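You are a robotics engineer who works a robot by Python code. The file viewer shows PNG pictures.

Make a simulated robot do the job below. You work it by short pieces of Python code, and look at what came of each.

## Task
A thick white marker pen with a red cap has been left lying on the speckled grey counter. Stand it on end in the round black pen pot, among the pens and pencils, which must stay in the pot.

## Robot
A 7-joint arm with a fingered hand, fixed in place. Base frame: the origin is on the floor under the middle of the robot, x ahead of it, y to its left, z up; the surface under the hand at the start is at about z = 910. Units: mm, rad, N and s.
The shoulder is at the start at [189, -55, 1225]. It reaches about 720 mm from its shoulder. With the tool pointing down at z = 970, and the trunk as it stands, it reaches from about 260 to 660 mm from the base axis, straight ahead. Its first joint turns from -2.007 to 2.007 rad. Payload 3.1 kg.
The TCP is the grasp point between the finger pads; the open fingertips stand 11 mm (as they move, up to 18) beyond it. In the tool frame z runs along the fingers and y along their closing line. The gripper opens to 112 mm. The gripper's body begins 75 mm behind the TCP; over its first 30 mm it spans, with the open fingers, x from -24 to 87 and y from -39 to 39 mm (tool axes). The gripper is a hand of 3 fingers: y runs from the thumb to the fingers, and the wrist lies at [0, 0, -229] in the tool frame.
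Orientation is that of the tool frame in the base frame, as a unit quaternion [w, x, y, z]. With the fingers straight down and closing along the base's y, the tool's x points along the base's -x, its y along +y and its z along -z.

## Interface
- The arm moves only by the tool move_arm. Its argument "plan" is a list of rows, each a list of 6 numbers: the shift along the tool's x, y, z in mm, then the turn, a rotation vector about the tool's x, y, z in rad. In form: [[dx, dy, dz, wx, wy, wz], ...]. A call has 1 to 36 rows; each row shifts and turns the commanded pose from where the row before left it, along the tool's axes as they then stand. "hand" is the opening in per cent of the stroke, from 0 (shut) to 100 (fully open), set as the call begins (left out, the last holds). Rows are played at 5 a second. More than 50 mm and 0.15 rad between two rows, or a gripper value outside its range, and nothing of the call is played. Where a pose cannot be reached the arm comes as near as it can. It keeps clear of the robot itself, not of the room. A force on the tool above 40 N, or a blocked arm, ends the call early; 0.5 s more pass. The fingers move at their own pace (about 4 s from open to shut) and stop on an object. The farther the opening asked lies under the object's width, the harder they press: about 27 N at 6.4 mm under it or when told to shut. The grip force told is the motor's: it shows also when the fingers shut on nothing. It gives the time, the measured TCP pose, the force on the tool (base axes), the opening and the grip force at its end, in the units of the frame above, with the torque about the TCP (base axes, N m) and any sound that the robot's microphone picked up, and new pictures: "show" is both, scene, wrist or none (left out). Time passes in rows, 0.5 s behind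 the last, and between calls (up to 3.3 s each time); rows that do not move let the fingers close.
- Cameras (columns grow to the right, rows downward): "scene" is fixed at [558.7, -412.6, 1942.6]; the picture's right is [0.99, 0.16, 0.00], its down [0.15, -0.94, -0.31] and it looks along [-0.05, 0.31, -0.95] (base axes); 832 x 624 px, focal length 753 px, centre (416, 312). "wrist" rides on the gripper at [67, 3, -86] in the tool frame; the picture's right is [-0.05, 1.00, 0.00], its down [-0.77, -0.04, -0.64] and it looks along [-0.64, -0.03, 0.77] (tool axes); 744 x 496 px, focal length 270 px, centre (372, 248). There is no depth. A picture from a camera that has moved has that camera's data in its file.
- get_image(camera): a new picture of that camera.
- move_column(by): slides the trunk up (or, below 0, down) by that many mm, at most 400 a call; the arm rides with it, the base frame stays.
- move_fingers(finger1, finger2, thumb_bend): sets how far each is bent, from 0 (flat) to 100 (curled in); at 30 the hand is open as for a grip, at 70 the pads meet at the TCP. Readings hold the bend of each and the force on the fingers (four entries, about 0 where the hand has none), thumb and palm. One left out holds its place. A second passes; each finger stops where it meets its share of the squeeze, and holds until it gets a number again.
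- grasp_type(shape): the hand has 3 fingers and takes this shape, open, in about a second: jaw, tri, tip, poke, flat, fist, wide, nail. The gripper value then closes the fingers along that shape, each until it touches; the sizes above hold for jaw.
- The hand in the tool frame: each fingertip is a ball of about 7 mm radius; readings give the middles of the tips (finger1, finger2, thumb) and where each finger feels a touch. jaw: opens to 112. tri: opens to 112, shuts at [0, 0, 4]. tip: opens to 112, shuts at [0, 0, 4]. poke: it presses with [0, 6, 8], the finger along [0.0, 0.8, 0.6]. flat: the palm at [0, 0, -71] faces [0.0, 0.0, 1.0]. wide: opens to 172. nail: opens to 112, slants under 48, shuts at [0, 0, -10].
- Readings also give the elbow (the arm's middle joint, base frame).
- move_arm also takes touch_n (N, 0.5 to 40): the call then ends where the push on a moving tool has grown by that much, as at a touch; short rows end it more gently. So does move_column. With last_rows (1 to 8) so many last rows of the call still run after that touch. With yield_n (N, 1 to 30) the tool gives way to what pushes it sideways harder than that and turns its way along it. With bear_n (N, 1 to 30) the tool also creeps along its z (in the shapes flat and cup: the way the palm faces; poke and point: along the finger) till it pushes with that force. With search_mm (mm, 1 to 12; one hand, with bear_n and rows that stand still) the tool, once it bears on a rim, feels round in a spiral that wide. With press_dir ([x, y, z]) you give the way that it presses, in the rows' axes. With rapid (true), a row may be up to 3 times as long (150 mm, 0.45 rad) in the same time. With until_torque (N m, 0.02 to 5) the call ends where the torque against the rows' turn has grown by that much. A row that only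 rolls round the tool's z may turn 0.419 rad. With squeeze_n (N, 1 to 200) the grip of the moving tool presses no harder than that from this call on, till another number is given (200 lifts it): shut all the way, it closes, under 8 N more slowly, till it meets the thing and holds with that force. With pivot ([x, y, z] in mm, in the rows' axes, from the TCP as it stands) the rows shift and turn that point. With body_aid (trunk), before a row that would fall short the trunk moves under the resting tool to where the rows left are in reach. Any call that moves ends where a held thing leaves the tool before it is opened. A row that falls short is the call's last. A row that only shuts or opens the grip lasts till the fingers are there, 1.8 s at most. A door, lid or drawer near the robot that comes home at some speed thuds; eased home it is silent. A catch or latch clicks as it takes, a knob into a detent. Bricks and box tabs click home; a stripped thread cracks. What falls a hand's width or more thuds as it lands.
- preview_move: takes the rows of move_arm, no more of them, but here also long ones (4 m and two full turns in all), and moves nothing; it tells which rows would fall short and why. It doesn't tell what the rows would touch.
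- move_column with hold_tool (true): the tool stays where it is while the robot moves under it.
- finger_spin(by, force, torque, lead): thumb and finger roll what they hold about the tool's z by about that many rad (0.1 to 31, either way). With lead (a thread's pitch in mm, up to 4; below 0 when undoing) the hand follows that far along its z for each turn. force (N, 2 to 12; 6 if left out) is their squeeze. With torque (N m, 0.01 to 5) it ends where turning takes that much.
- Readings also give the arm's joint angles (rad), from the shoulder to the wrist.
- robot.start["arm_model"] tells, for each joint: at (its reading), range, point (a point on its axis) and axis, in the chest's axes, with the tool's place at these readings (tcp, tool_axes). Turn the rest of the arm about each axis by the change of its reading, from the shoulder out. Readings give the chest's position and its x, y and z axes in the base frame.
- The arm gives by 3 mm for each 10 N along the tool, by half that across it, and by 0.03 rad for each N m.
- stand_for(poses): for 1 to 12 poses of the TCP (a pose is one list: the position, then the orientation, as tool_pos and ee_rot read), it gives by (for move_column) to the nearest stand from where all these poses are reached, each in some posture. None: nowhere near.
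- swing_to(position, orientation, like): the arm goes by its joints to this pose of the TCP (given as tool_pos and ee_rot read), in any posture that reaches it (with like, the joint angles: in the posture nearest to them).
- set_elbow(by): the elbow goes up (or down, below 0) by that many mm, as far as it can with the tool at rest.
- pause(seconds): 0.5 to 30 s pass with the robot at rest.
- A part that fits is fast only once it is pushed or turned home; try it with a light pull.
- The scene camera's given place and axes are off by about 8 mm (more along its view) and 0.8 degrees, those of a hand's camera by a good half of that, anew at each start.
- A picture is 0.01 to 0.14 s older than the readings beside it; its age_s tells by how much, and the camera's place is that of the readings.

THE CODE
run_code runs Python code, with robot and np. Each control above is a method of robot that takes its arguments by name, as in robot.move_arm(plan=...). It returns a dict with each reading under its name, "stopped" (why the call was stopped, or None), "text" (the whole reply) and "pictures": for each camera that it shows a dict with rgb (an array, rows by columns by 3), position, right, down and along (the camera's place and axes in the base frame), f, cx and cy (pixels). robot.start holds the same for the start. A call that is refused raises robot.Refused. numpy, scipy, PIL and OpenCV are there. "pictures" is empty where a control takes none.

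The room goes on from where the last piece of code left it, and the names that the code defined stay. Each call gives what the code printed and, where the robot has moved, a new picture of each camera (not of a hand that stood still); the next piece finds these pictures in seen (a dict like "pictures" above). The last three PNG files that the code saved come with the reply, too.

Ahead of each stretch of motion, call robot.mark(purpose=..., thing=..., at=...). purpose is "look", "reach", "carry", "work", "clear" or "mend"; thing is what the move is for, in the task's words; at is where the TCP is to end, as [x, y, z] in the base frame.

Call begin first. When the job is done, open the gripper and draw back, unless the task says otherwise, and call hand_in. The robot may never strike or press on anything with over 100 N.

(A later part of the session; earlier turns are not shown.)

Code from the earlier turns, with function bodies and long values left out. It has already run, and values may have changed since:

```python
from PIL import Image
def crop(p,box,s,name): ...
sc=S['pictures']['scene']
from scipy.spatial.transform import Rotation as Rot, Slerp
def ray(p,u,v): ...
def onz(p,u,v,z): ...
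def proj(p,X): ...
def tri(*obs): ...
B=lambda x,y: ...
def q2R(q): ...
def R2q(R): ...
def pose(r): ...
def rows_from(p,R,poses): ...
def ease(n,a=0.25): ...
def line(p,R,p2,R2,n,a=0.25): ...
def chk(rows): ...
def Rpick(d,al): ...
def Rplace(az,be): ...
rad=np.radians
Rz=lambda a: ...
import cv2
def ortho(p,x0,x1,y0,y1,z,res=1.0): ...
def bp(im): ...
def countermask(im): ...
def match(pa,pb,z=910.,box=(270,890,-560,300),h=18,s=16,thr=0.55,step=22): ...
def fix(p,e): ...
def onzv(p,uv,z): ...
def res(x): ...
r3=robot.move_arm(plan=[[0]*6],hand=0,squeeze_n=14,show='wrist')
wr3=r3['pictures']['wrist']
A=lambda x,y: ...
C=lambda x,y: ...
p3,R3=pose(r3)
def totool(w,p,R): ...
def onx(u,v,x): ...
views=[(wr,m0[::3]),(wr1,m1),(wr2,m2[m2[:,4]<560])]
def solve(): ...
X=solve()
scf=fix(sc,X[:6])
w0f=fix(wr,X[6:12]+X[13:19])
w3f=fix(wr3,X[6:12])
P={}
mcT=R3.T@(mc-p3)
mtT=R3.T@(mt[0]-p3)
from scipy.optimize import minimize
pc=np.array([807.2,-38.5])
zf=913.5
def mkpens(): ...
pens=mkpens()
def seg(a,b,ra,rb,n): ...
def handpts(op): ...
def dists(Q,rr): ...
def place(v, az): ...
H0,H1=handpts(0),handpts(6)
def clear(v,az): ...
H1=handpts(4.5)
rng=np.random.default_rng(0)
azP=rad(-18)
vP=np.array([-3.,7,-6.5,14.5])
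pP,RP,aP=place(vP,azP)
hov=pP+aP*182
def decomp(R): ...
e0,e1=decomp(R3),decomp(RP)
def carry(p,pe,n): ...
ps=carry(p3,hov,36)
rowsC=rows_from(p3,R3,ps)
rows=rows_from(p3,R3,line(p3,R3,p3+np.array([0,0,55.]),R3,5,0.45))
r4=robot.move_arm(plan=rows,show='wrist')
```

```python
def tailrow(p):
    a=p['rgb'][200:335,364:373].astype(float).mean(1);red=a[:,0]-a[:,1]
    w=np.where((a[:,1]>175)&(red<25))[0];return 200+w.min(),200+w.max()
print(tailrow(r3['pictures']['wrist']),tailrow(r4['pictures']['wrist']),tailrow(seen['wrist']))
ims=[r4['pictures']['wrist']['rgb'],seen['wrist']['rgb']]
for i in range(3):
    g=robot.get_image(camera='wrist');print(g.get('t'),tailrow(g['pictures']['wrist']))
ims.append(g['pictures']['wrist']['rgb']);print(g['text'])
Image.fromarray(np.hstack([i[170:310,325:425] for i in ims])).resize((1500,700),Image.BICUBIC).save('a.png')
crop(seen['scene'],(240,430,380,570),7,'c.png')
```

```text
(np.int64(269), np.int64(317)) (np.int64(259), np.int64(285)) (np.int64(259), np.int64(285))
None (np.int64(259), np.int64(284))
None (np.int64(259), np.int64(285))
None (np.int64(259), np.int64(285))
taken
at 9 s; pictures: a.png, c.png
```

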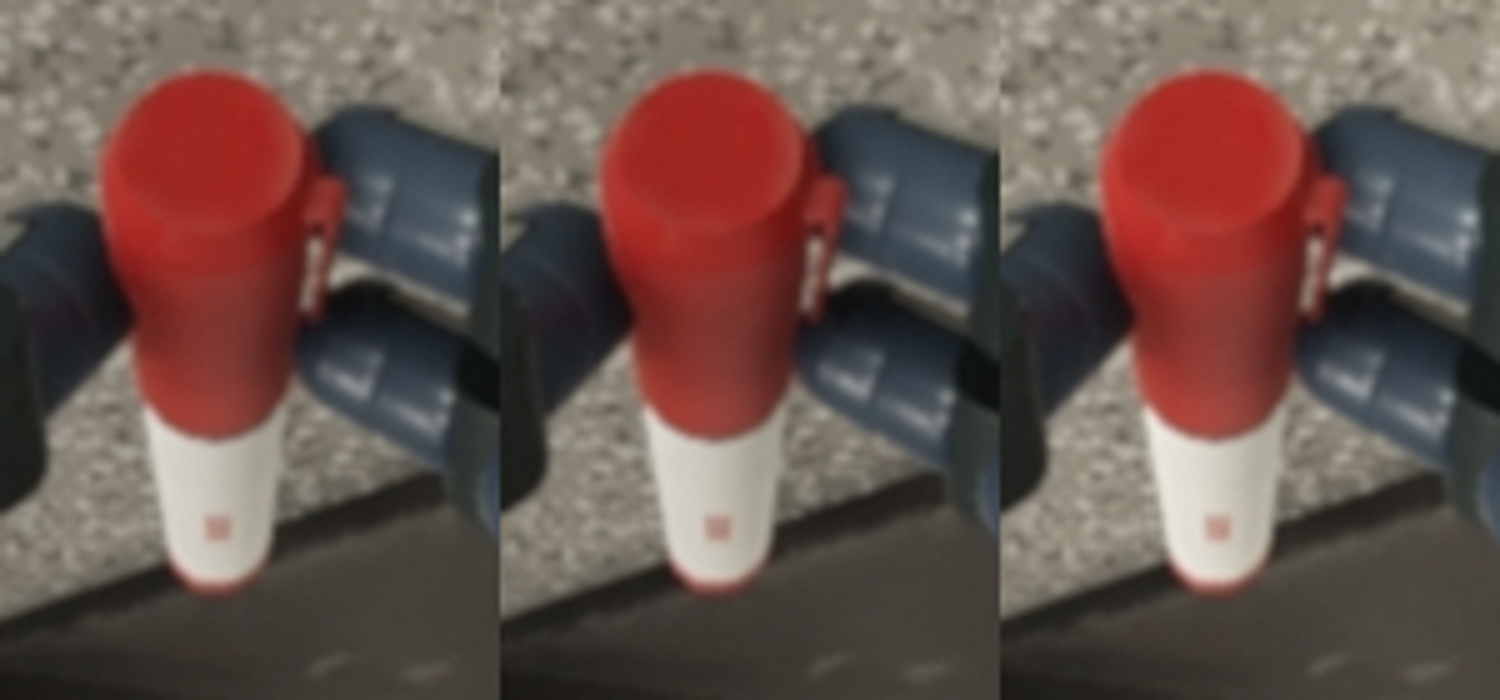

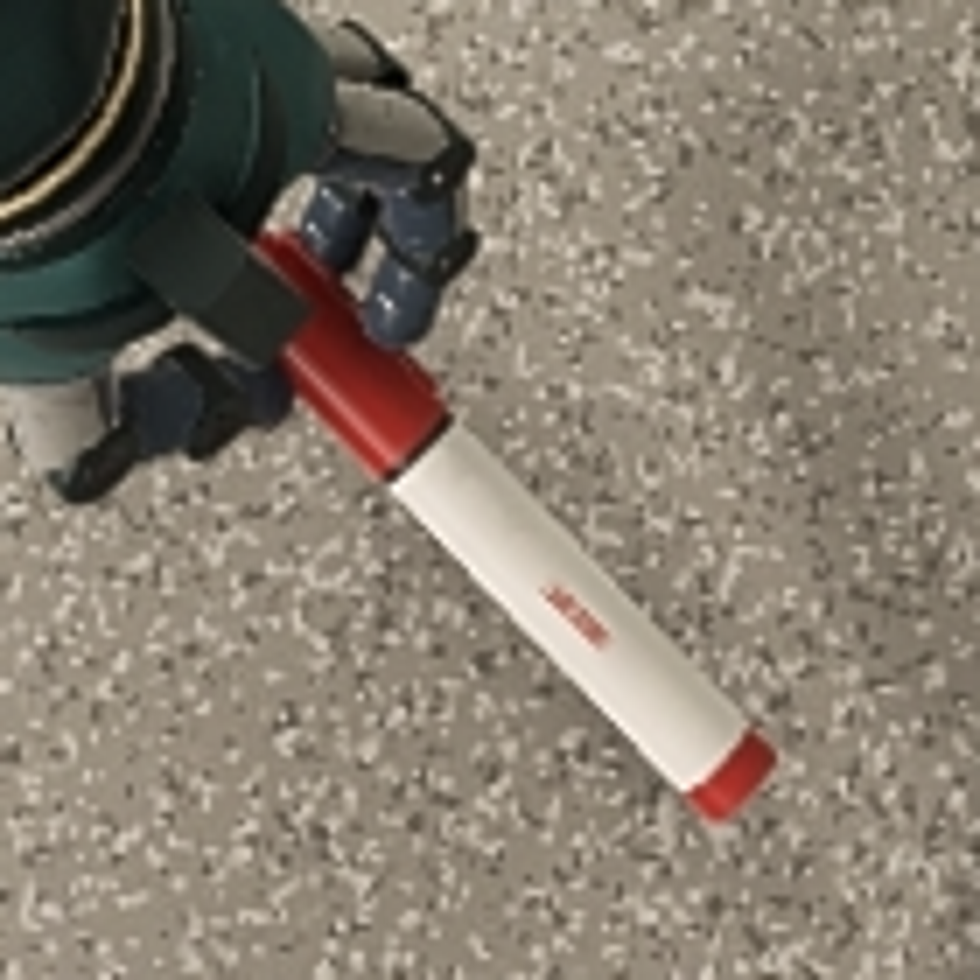

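```python
r5=robot.pause(seconds=1.0);print(r5['text'])
w5=robot.get_image(camera='wrist')['pictures']['wrist'];print(tailrow(w5))
a=r4['pictures']['wrist']['rgb'][265:297,350:386,1].astype(np.float32);b=w5['rgb'][265:297,350:386,1].astype(np.float32)
print(cv2.findTransformECC(a,b,np.eye(2,3,dtype=np.float32),cv2.MOTION_TRANSLATION))
p5,R5=pose(r5);w5f=fix(w5,X[6:12])
mt=tri((w5f,250+590/5,150+648/5),(scf,240+748/7,430+790/7));print(mt)
mtT=R5.T@(mt[0]-p5)
o,dd=ray(w5f,250+585/5,150+252/5);ts_=np.arange(80,140,.1);k=np.abs(np.linalg.norm(o+ts_[:,None]*dd-mt[0],axis=1)-135.3).argmin()
mcT=R5.T@(o+ts_[k]*dd-p5);ax=(mtT-mcT)/135.3;print(mcT,mtT,np.degrees(np.arcsin(ax[2])))
for tip in r5['fingertips']:
    v=np.array(tip)-mcT;print(v@ax,v-(v@ax)*ax)
```

```text
t: 10.3
tool_pos: [379.7, -340.8, 979.4]
ee_rot: [0.133, 0.28, 0.95, -0.039]
contact_force: [0.3, 0.2, -0.7]
mean force: [-0.13, -0.03, -0.27]
ft_torque: [0.02, 0.0, -0.01]
grip_width: 14.5
grasp_force: 13.7
shape: jaw
bend: [66.0, 66.0, 65.0]
finger forces: [5.2, 7.8, 0.0, 0.1, 12.5, 0.1]
fingertips: [[10.1, 13.3, 3.6], [-10.0, 12.7, 3.5], [-0.7, -13.5, 2.8]]
touch: [[8.8, 10.3, 0.8], [-8.3, 8.9, 6.0], [-0.1, -9.8, 4.6]]
joint angles: [1.391, -0.782, 0.721, 2.049, 0.108, 0.096, -1.712]
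elbow: [232.2, -239.7, 1400.5]
trunk travel left (down, up): [-822.0, 168.0]
chest position: [0.7, -1.9, 1244.0]
chest axes: [[1.0, 0.0, -0.0005], [0.0, 1.0, 0.0011], [0.0005, -0.0011, 1.0]]
(np.int64(260), np.int64(284))
(0.997867236419277, array([[ 1.   ,  0.   , -0.079],
       [ 0.   ,  1.   , -0.098]], dtype=float32))
(array([ 472.493, -406.935,  944.603]), [0.9, 0.9])
[16.772  0.722 -3.596] [-99.904  -5.256  64.705] 30.319150896021437
8.830747750369886 [ 0.943 12.968  2.738]
26.14000776545959 [-4.23  13.133 -6.1  ]
18.924285052615684 [ -1.153 -13.386  -3.157]
at 10 s; pictures: scene, wrist
```

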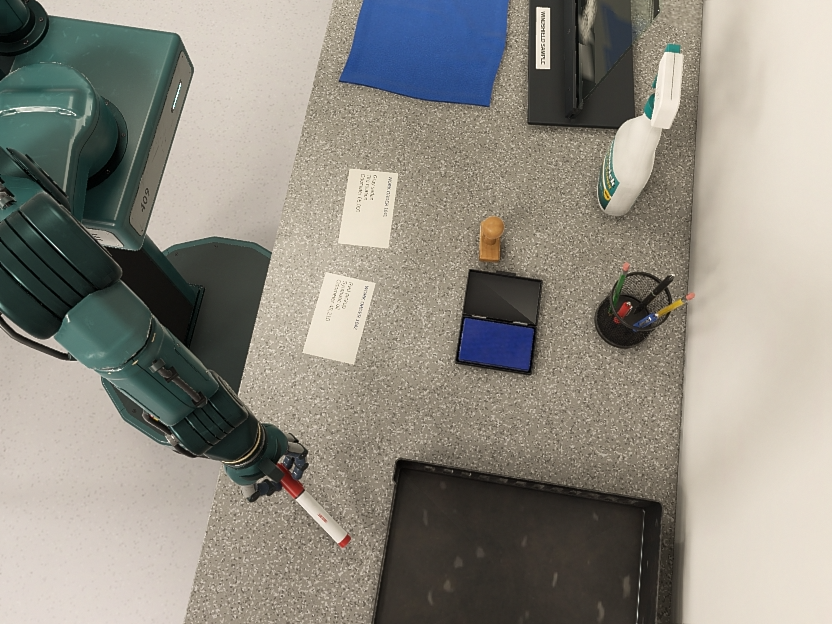

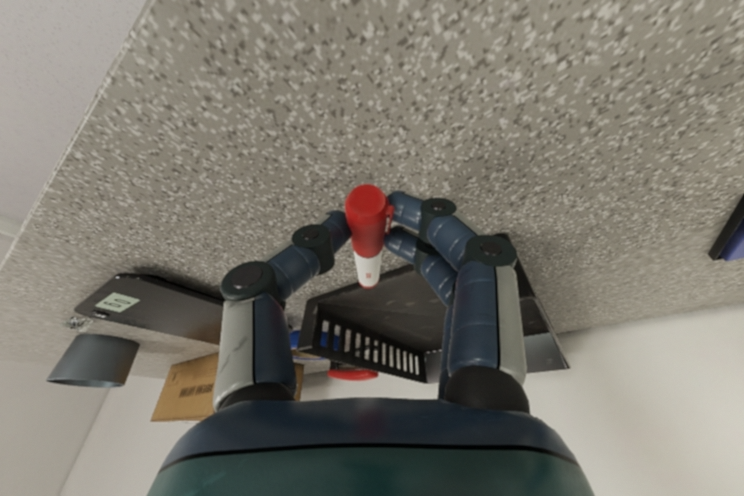

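```python
def place(v,az):
    L=np.linalg.norm(mcT-mtT);b=np.r_[pc+v[:2],zf];h=v[2:4]-v[:2];a=np.r_[h,np.sqrt(L*L-h@h)]/L
    R=Rplace(az,rad(30));m=R@(mcT-mtT)/L;w=np.cross(m,a);R=Rot.from_rotvec(w/np.linalg.norm(w)*np.arcsin(np.linalg.norm(w))).as_matrix()@R
    return b-R@mtT,R,a
def opt(az,starts):
    outs=[minimize(lambda v:np.log(np.exp(-np.concatenate(clear(v,rad(az)))/1.).sum()),np.array(v0,float),method='Nelder-Mead',options=dict(initial_simplex=np.array(v0)+np.vstack([np.zeros(4),5*np.eye(4)]),xatol=.3,fatol=.03)) for v0 in starts]
    return min(outs,key=lambda s:s.fun).x
def carry(p,R,pe,Re,n):
    e0,e1=decomp(R),decomp(Re)
    if e0[2]>0:e0[2]-=2*np.pi
    c1=p+np.array([0,10,190.]);c2=pe+np.array([-170,-130,60.]);out=[]
    for s in ease(n,0.18):
        Q=(1-s)**3*p+3*s*(1-s)**2*c1+3*s*s*(1-s)*c2+s**3*pe
        u=0.75*s+0.25*s*s*(3-2*s);e=e0+(e1-e0)*u
        out.append((Q,Rplace(e[0],e[1])@Rz(e[2])))
    return out
sols={}
for az in (-30,-20,-10,0,10,25):
    v=opt(az,[[0,0,0,0],[-3,10,-3,18],[-2,3,-12,8]]);sols[az]=v;c=clear(v,rad(az));print(az,v.round(1),[x.round(0) for x in c])
    pP,RP,aP=place(v,rad(az));hov=pP+aP*186
    ps=carry(p5,R5,hov,RP,34)
    print(robot.preview_move(plan=rows_from(p5,R5,ps[1::2]+line(hov,RP,pP,RP,8)))['text'].split('fingertips')[0])
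```

```text
-30 [ -2.8   3.  -10.3  10.4] [array([ 6., 11.,  7., 10.,  6., 18.]), array([ 1., 39., 14., 24.,  4., 15.]), array([ 4., 40., 12., 22.,  1., 15.])]
every row is in reach

-20 [-3.8  8.6 -5.2 15.4] [array([ 5., 15.,  5., 15., 11., 15.]), array([ 2., 33., 13., 24.,  5., 19.]), array([ 5., 33., 13., 21.,  2., 18.])]
every row is in reach

-10 [-4.  10.8 -5.2 20.3] [array([ 5., 16.,  5., 17., 12., 11.]), array([ 3., 32., 17., 27.,  5., 18.]), array([ 5., 31., 18., 24.,  3., 16.])]
every row is in reach

0 [-5.6 16.8 -6.9 25.4] [array([ 6., 21.,  7., 24., 17.,  5.]), array([ 3., 34., 16., 29.,  6., 17.]), array([ 6., 32., 18., 26.,  3., 17.])]
every row is in reach

10 [ -5.6  14.5 -12.2  29.5] [array([ 5., 20.,  6., 22., 15.,  2.]), array([ 2., 38., 18., 31.,  4., 16.]), array([ 5., 36., 18., 28.,  2., 16.])]
every row is in reach

25 [-0.7 -3.6  1.8 10.9] [array([10.,  7.,  9.,  3.,  3., 23.]), array([ 3., 16., 13.,  2.,  0., 22.]), array([ 4., 13., 16., -0.,  2., 19.])]
every row is in reach
at 10 s; pictures: scene, wrist
```

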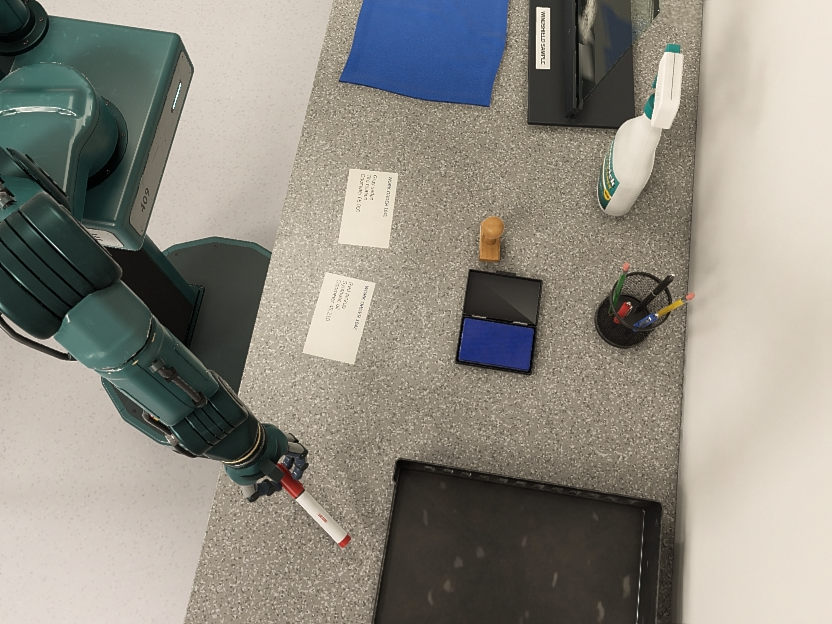

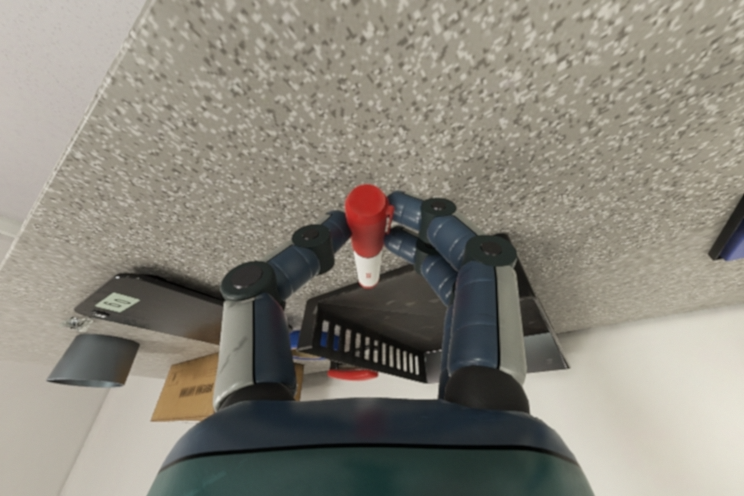

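```python
azP=-7;vP=np.array([-4.5,13.5,-5.5,21.5])
pP,RP,aP=place(vP,rad(azP));hov=pP+aP*190
ps=carry(p5,R5,hov,RP,34);rowsC=rows_from(p5,R5,ps);chk(rowsC)
cl=min(dists(Q+seg(mtT,mcT,9,9,10)[:,:3]@R.T,9).min() for Q,R in ps)
tailpath=np.array([Q+R@mtT for Q,R in ps]);print(cl,tailpath[::3].round(0))
pv=robot.preview_move(plan=rowsC)['text'];print(pv)
assert cl>15 and pv.startswith('every row') and tailpath[tailpath[:,0]>490,2].min()>1050
robot.mark(purpose='carry',thing='white marker pen with a red cap',at=[float(x) for x in pP])
r6=robot.move_arm(plan=rowsC,show='both');print(r6['text'],hov)
crop(r6['pictures']['wrist'],(270,160,470,360),5,'a.png')
crop(r6['pictures']['scene'],(560,150,760,370),5,'b.png')
```

```text
34 rows; max 25.8 0.115
19.107201004435076 [[ 472. -407.  946.]
 [ 469. -412.  974.]
 [ 467. -416. 1028.]
 [ 473. -406. 1080.]
 [ 488. -382. 1118.]
 [ 513. -343. 1140.]
 [ 552. -289. 1148.]
 [ 603. -225. 1144.]
 [ 666. -154. 1134.]
 [ 734.  -81. 1121.]
 [ 785.  -30. 1108.]
 [ 801.  -14. 1103.]]
every row is in reach
fingertips at the last pose, as now bent (base frame): [[800.0, -20.0, 1232.0], [791.0, -20.0, 1214.0], [799.0, 7.0, 1221.0]]
t: 12.1
tool_pos: [395.6, -323.9, 1060.3]
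ee_rot: [0.188, 0.434, 0.881, -0.01]
contact_force: [0.6, -0.4, -0.4]
ft_torque: [-0.04, 0.01, -0.02]
grip_width: 0.9
grasp_force: 0.0
shape: jaw
bend: [70.0, 71.0, 71.0]
finger forces: [0.0, 0.0, 0.1, 0.0, 0.0, 0.1]
fingertips: [[9.1, 7.7, 3.9], [-10.6, 5.7, 4.4], [-0.1, -4.6, 2.2]]
joint angles: [1.276, -0.684, 0.384, 2.213, 0.166, 0.168, -1.405]
elbow: [199.2, -202.6, 1451.9]
joints allow a turn about the tool's z of: [5.411, -1.92]
trunk travel left (down, up): [-822.0, 168.0]
chest position: [0.0, -0.5, 1245.0]
chest axes: [[1.0, 0.0, -0.0006], [0.0, 1.0, 0.0005], [0.0006, -0.0005, 1.0]]
heard: thud
stopped in row 8: the held thing left the tool; the commanded pose is now the measured one [ 795.087   -6.077 1221.895]
at 12 s; pictures: scene, wrist, a.png, b.png
```

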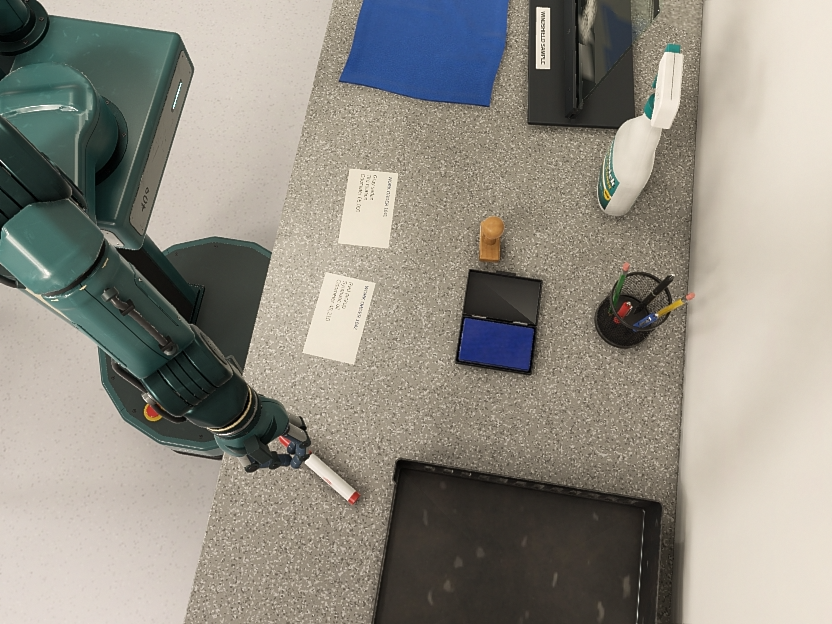

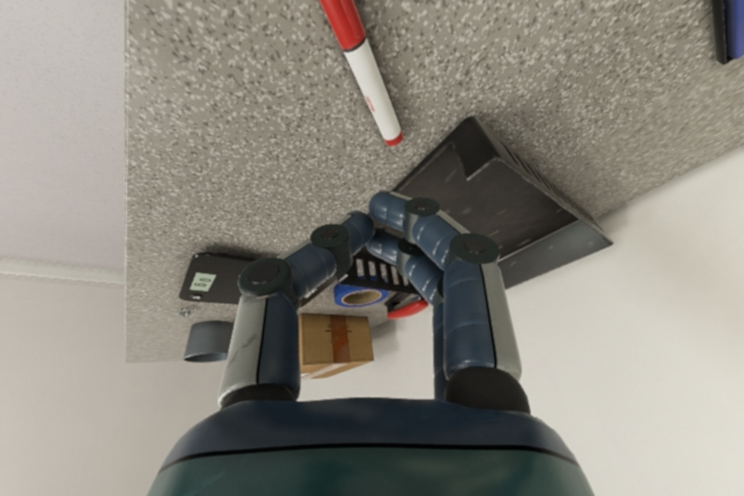

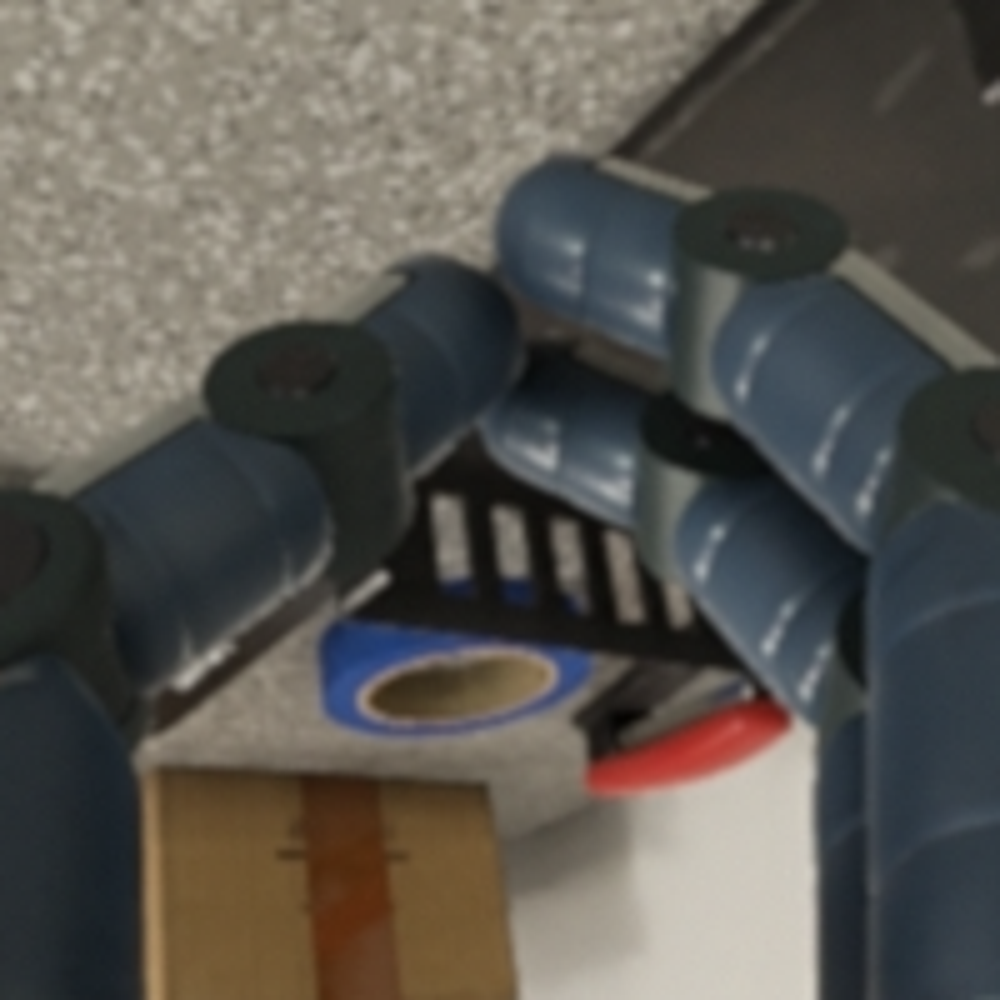

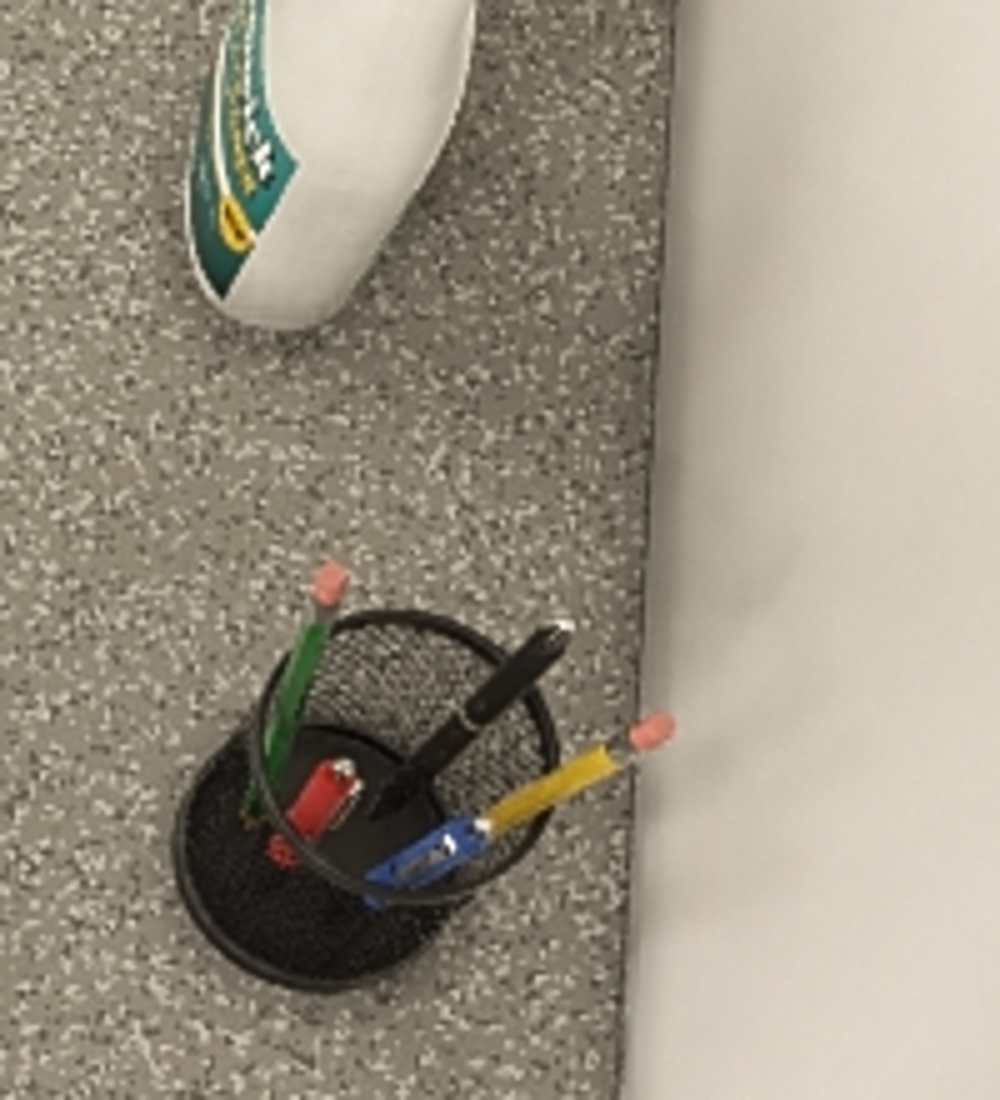

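```python
r7=robot.pause(seconds=0.5)
w7=robot.get_image(camera='wrist')['pictures']['wrist'];s7=robot.get_image(camera='scene')['pictures']['scene']
print(r7['text'])
Image.fromarray(np.hstack([i['rgb'][0:160,300:420] for i in (r6['pictures']['wrist'],w7)])).resize((1440,960),Image.BICUBIC).save('a.png')
Image.fromarray(np.hstack([i['rgb'][400:520,255:375] for i in (r6['pictures']['scene'],s7)])).resize((1440,720),Image.BICUBIC).save('b.png')
Image.fromarray(np.hstack([(255*(i['rgb'][170:280,325:435]/255)**0.6).astype(np.uint8) for i in (wr3,w5)])).resize((1540,770),Image.BICUBIC).save('c.png')
```

```text
t: 12.7
tool_pos: [395.0, -324.4, 1060.2]
ee_rot: [0.189, 0.433, 0.882, -0.011]
contact_force: [0.4, -0.6, -0.1]
mean force: [0.08, -0.01, -0.23]
ft_torque: [-0.01, 0.02, -0.02]
grip_width: 0.0
grasp_force: 5.3
shape: jaw
bend: [72.0, 73.0, 71.0]
finger forces: [0.0, 0.0, 0.0, 0.0, 0.0, 0.0]
fingertips: [[9.4, 2.2, 3.0], [-10.1, 1.0, 3.3], [-0.5, -2.3, 1.7]]
joint angles: [1.278, -0.686, 0.386, 2.211, 0.168, 0.168, -1.408]
elbow: [200.9, -198.9, 1450.9]
trunk travel left (down, up): [-822.0, 168.0]
chest position: [0.7, -0.9, 1245.5]
chest axes: [[1.0, 0.0, -0.0005], [0.0, 1.0, 0.0009], [0.0005, -0.0009, 1.0]]
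at 13 s; pictures: scene, wrist, a.png, b.png, c.png
```

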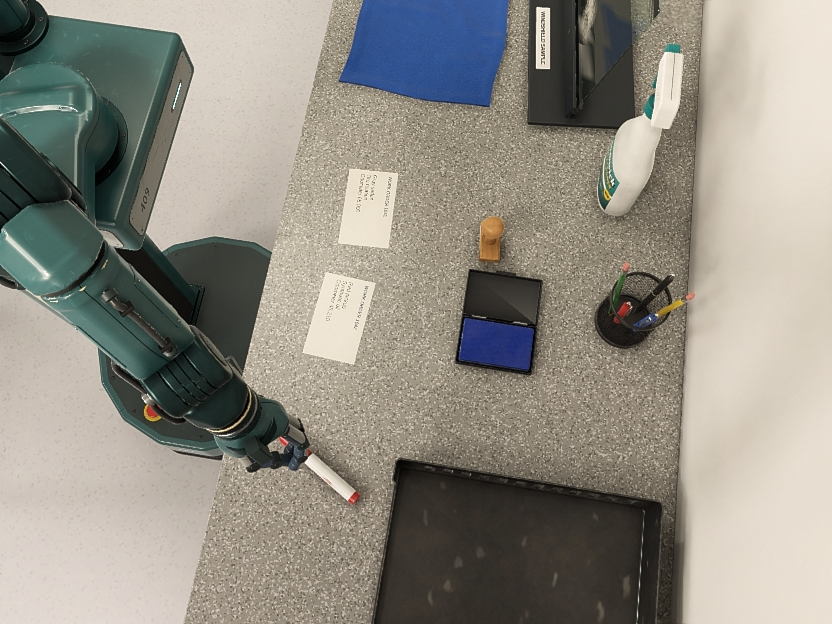

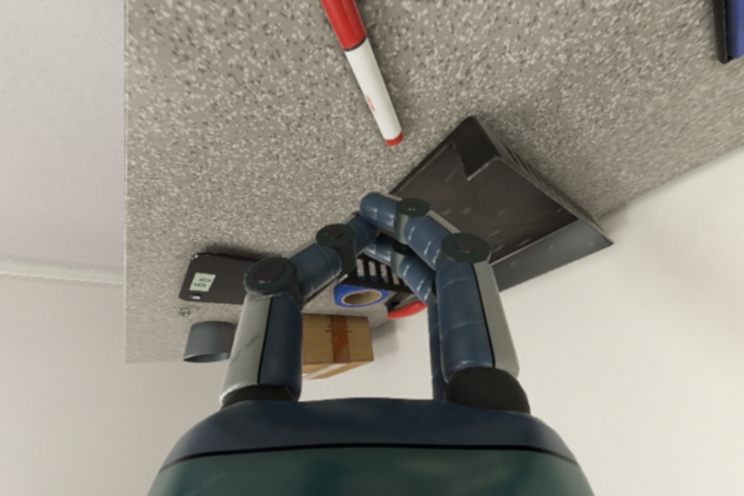

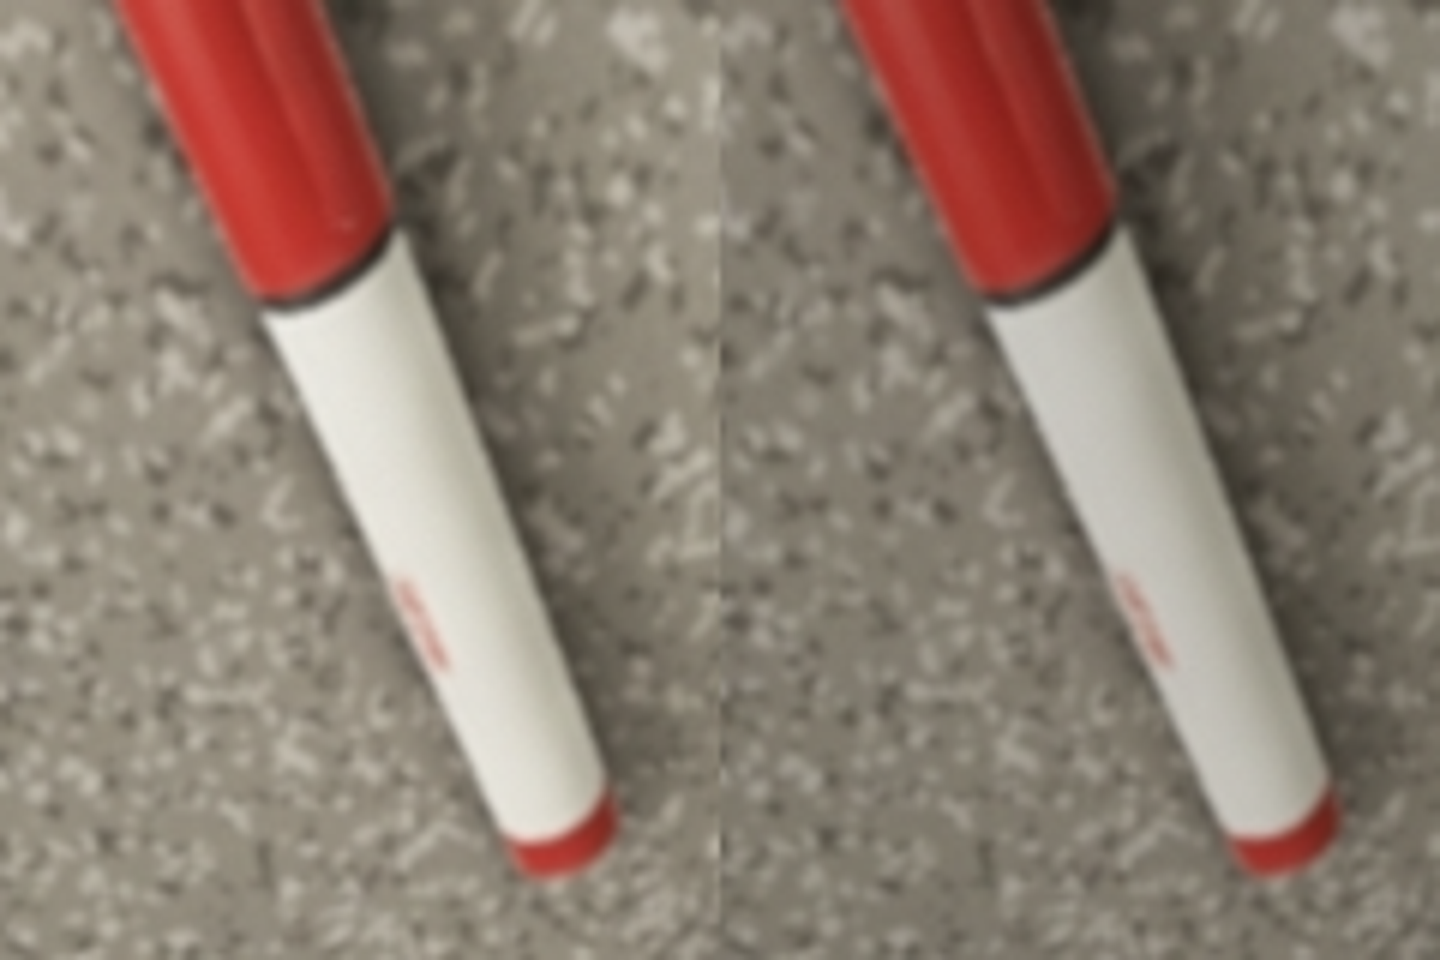

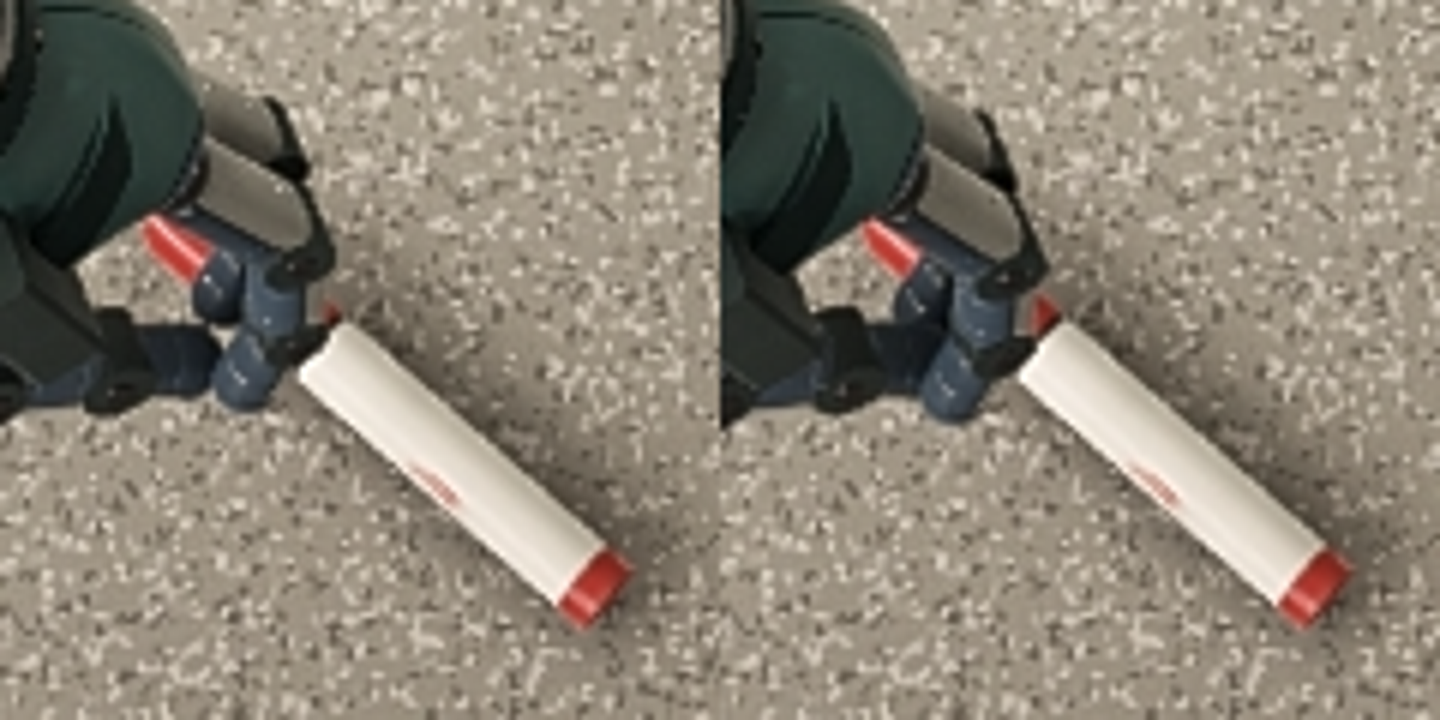

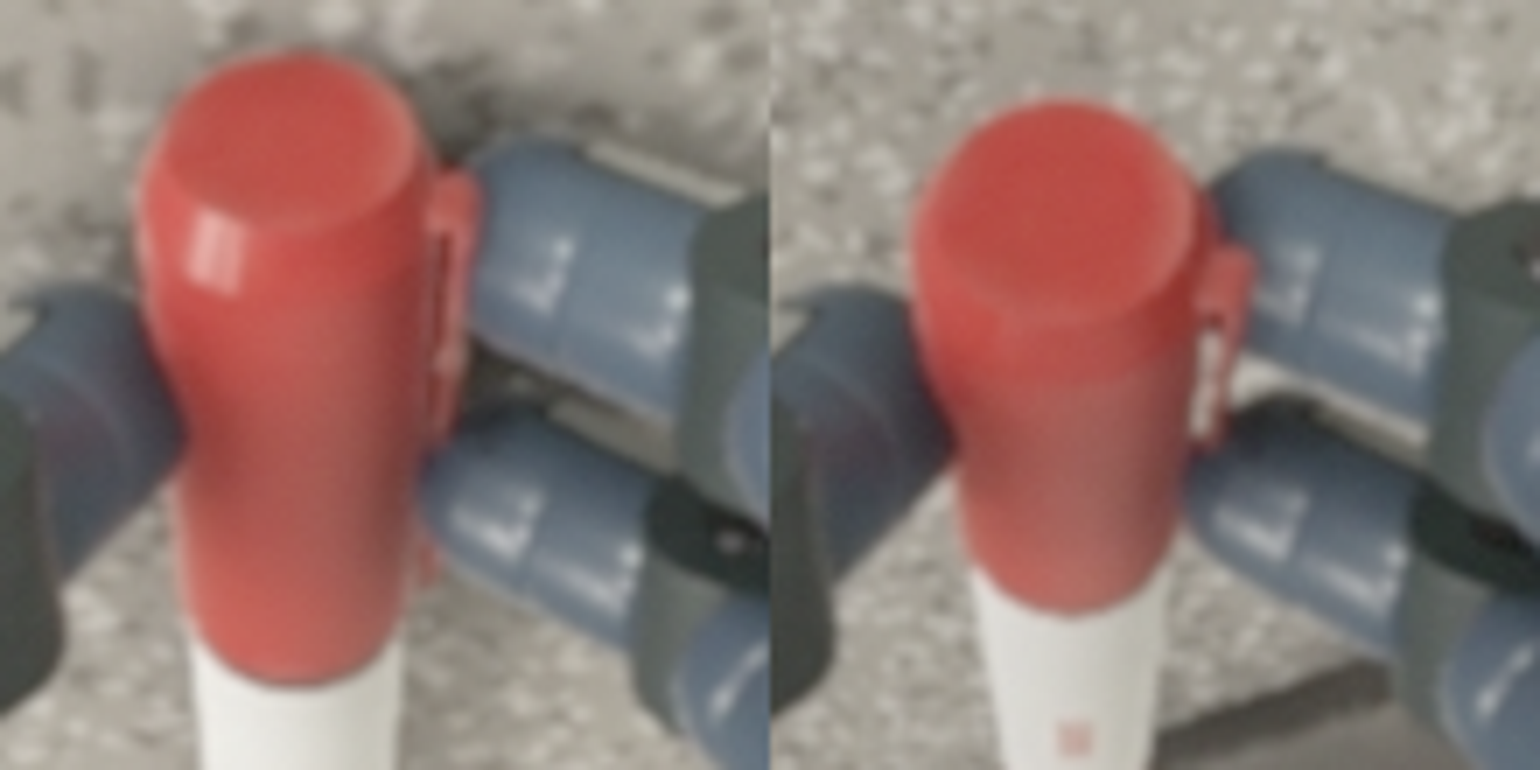

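```python
wt=totool(w3f,p3,R3)
for n,(u,v),x in [('f1',(555,243),10),('f2',(512,495),-10),('th',(90,382),0)]:print(n,onx(325+u/7,170+v/7,x))
m7=match(scf,fix(w7,X[6:12]));print(len(m7),m7[::8,4:])
views.append((w7,m7[m7[:,4]<600]));X=solve()
scf=fix(sc,X[:6]);w7f=fix(w7,X[6:12]+X[31:37])
ring=tri((scf,255+(1042-720)/6,400+347/6),(w7f,300+(1052-720)/6,262/6));tl=tri((scf,255+(1332-720)/6,400+603/6),(w7f,300+(1287-720)/6,828/6))
print(ring,tl)
tail=tl[0].copy();dd_=tail-ring[0];dd_[2]=0;d=dd_/np.linalg.norm(dd_);cap=tail-135.3*d;print(cap,d,np.linalg.norm(dd_))
q=onz(w7f,300+(945-720)/6,0,919.3);print('cap mid',q,(q-cap)@d,np.cross(d,q-cap)[2])
print('stamp',tri((scf,492,228),(w0f,422.5,210)))
def place(v,az):
    L=np.linalg.norm(mcT-mtT);b=np.r_[pc+v[:2],zf];h=v[2:4]-v[:2];a=np.r_[h,np.sqrt(L*L-h@h)]/L
    R=Rplace(az,rad(3));m=R@(mcT-mtT)/L;w=np.cross(m,a);R=Rot.from_rotvec(w/np.linalg.norm(w)*np.arcsin(np.linalg.norm(w))).as_matrix()@R
    return b-R@mtT,R,a
mcT=np.array([20,0.5,3.5]);mtT=np.array([-115.3,-3,5])
for az in (-30,-20,-10,0,10,25):
    v=opt(az,[[0,0,0,0],[-3,10,-3,18],[-2,3,-12,8]]);sols[az]=v;c=clear(v,rad(az));pP,RP,aP=place(v,rad(az));print(az,v.round(1),[x.round(0) for x in c],(pP-229*RP[:,2]).round(0))
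crop(s7,(0,200,340,500),3,'a.png')
```

```text
f1 [10.    16.807  2.808]
f2 [-10.     14.706   4.005]
th [  0.    -12.472   4.493]
111 [[ 722.    -152.       2.633    1.247    0.801]
 [ 634.    -174.       2.052    0.979    0.971]
 [ 810.    -174.       3.381    1.002    0.749]
 [ 700.    -196.       2.405    1.023    0.848]
 [ 546.    -218.       1.498    0.813    0.888]
 [ 722.    -218.       2.67     0.916    0.837]
 [ 546.    -240.       1.46     0.798    0.942]
 [ 722.    -240.       2.735    0.75     0.784]
 [ 502.    -262.       1.192    0.759    0.967]
 [ 348.    -394.       0.488    0.31     0.931]
 [ 414.    -416.       0.821    0.125    0.964]
 [ 436.    -438.       0.924   -0.009    0.951]
 [ 414.    -460.       0.783   -0.067    0.951]
 [ 392.    -482.       0.689   -0.091    0.926]]
[  2.079  -5.413 -11.188   0.001   0.001  -0.006   2.663   5.053  -8.799
  -0.008   0.001  -0.005 910.205]
[[-0.313  0.105 -0.054 -0.    -0.001 -0.001]
 [ 0.17   0.168  0.583 -0.001  0.    -0.001]
 [-0.126 -0.649 -0.375  0.002 -0.     0.   ]
 [ 0.193  0.204 -0.248 -0.001  0.001  0.001]]
1.6843087910786567
[-0.137  0.364  0.013  0.616  1.01   0.905 -0.024 -0.203  0.191  0.256
  0.172  0.257]
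(array([ 398.438, -306.217,  921.641]), [0.1, 0.1]) (array([ 473.3  , -350.544,  916.543]), [0.1, 0.1])
[ 356.878 -281.609  916.543] [ 0.86  -0.509  0.   ] 87.00161609151662
cap mid [ 377.902 -294.304  919.3  ] 24.558181741769726 -0.21220041702309977
stamp (array([597.423,  50.086, 970.825]), [0.3, 0.3])
-30 [ -3.5   6.6 -15.7  11.5] [array([ 5., 13.,  6., 13.,  9., 14.]), array([ 2., 41., 17., 27.,  6.,  5.]), array([ 6., 42., 15., 26.,  2.,  5.])] [ 593.   89. 1009.]
-20 [ -6.3  15.4 -14.7  13.8] [array([ 5., 21.,  7., 23., 16., 10.]), array([ 2., 40., 19., 27.,  6.,  5.]), array([ 6., 41., 18., 25.,  3.,  5.])] [ 575.   56. 1019.]
-10 [ -5.4  13.2 -18.8  18.3] [array([ 4., 19.,  6., 20., 14.,  7.]), array([ 2., 41., 25., 30.,  5.,  5.]), array([ 5., 41., 26., 27.,  2.,  5.])] [ 562.   19. 1007.]
0 [ -8.2  18.8 -12.8  25.6] [array([ 5., 24., 10., 26., 19.,  3.]), array([ 2., 37., 22., 31.,  5.,  7.]), array([ 5., 36., 24., 27.,  2.,  7.])] [ 562.  -14. 1023.]
10 [ -6.5  17.1 -15.4  30.2] [array([ 6., 22.,  8., 24., 18.,  0.]), array([ 2., 38., 21., 30.,  2.,  8.]), array([ 4., 36., 21., 27.,  0.,  8.])] [ 564.  -51. 1019.]
25 [-6.6  7.6 -0.3 10.9] [array([ 2., 17.,  8., 15.,  8., 19.]), array([ 2., 18., 16.,  2., -1.,  8.]), array([ 4., 15., 18., -1.,  1.,  8.])] [ 595. -126. 1043.]
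at 13 s; pictures: a.png
```

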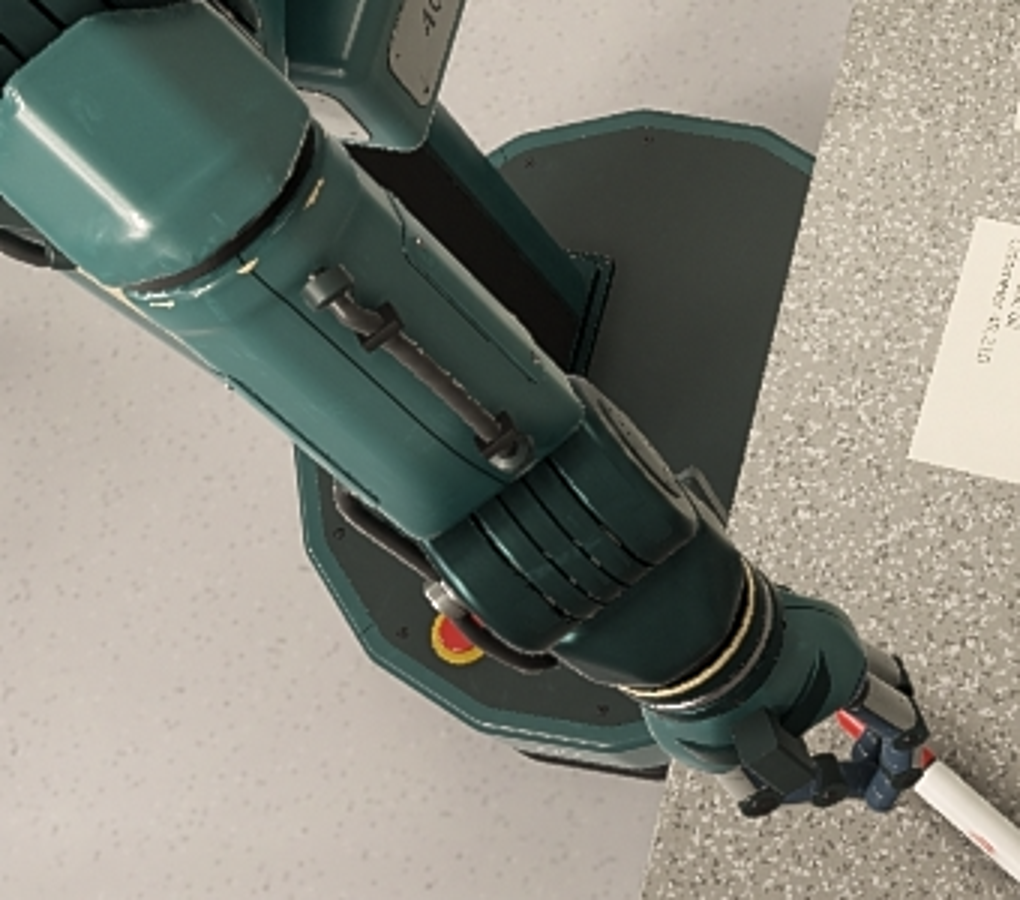

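```python
p7,R7=pose(r7)
Rg=Rpick(d,rad(1.5));pg=cap+21*d;pg[2]=922.6
ps=[];w=Rot.from_matrix(R7.T@Rg).as_rotvec();c1=pg+np.array([0,0,95.]);c2=pg+np.array([0,0,45.])
for s in ease(13,0.35):
    u=min(1,s/0.8);u=u*(2-u)
    ps.append(((1-s)**3*p7+3*s*(1-s)**2*c1+3*s*s*(1-s)*c2+s**3*pg,R7@Rot.from_rotvec(w*u).as_matrix()))
rows=rows_from(p7,R7,ps);chk(rows)
pv=robot.preview_move(plan=rows)['text'];print(pv);assert pv.startswith('every row')
robot.mark(purpose='mend',thing='white marker pen with a red cap',at=[float(x) for x in pg])
r8=robot.move_arm(plan=rows,hand=32,show='wrist');print(r8['text'],pg)
crop(r8['pictures']['wrist'],(250,160,500,380),5,'a.png')
```

```text
13 rows; max 17.5 0.101
every row is in reach
fingertips at the last pose, as now bent (base frame): [[367.0, -286.0, 920.0], [384.0, -297.0, 920.0], [374.0, -295.0, 921.0]]
t: 16.1
tool_pos: [375.0, -293.5, 923.2]
ee_rot: [0.012, 0.267, 0.964, -0.003]
contact_force: [0.0, 0.3, 0.5]
ft_torque: [0.01, -0.01, 0.01]
grip_width: 35.4
grasp_force: 0.1
shape: jaw
bend: [57.0, 57.0, 57.0]
finger forces: [0.1, 0.0, 0.1, 0.0, 0.0, 0.1]
fingertips: [[10.0, 24.1, 3.9], [-9.6, 23.9, 4.8], [-0.1, -26.7, 4.3]]
joint angles: [1.18, -0.623, 0.916, 1.946, 0.0, 0.253, -1.588]
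elbow: [288.2, -238.5, 1358.8]
joints allow a turn about the tool's z of: [5.061, -1.396]
trunk travel left (down, up): [-822.0, 168.0]
chest position: [1.6, -0.8, 1244.8]
chest axes: [[1.0, 0.0, -0.0009], [0.0, 1.0, 0.001], [0.0009, -0.001, 1.0]] [ 374.948 -292.309  922.6  ]
at 16 s; pictures: scene, wrist, a.png
```

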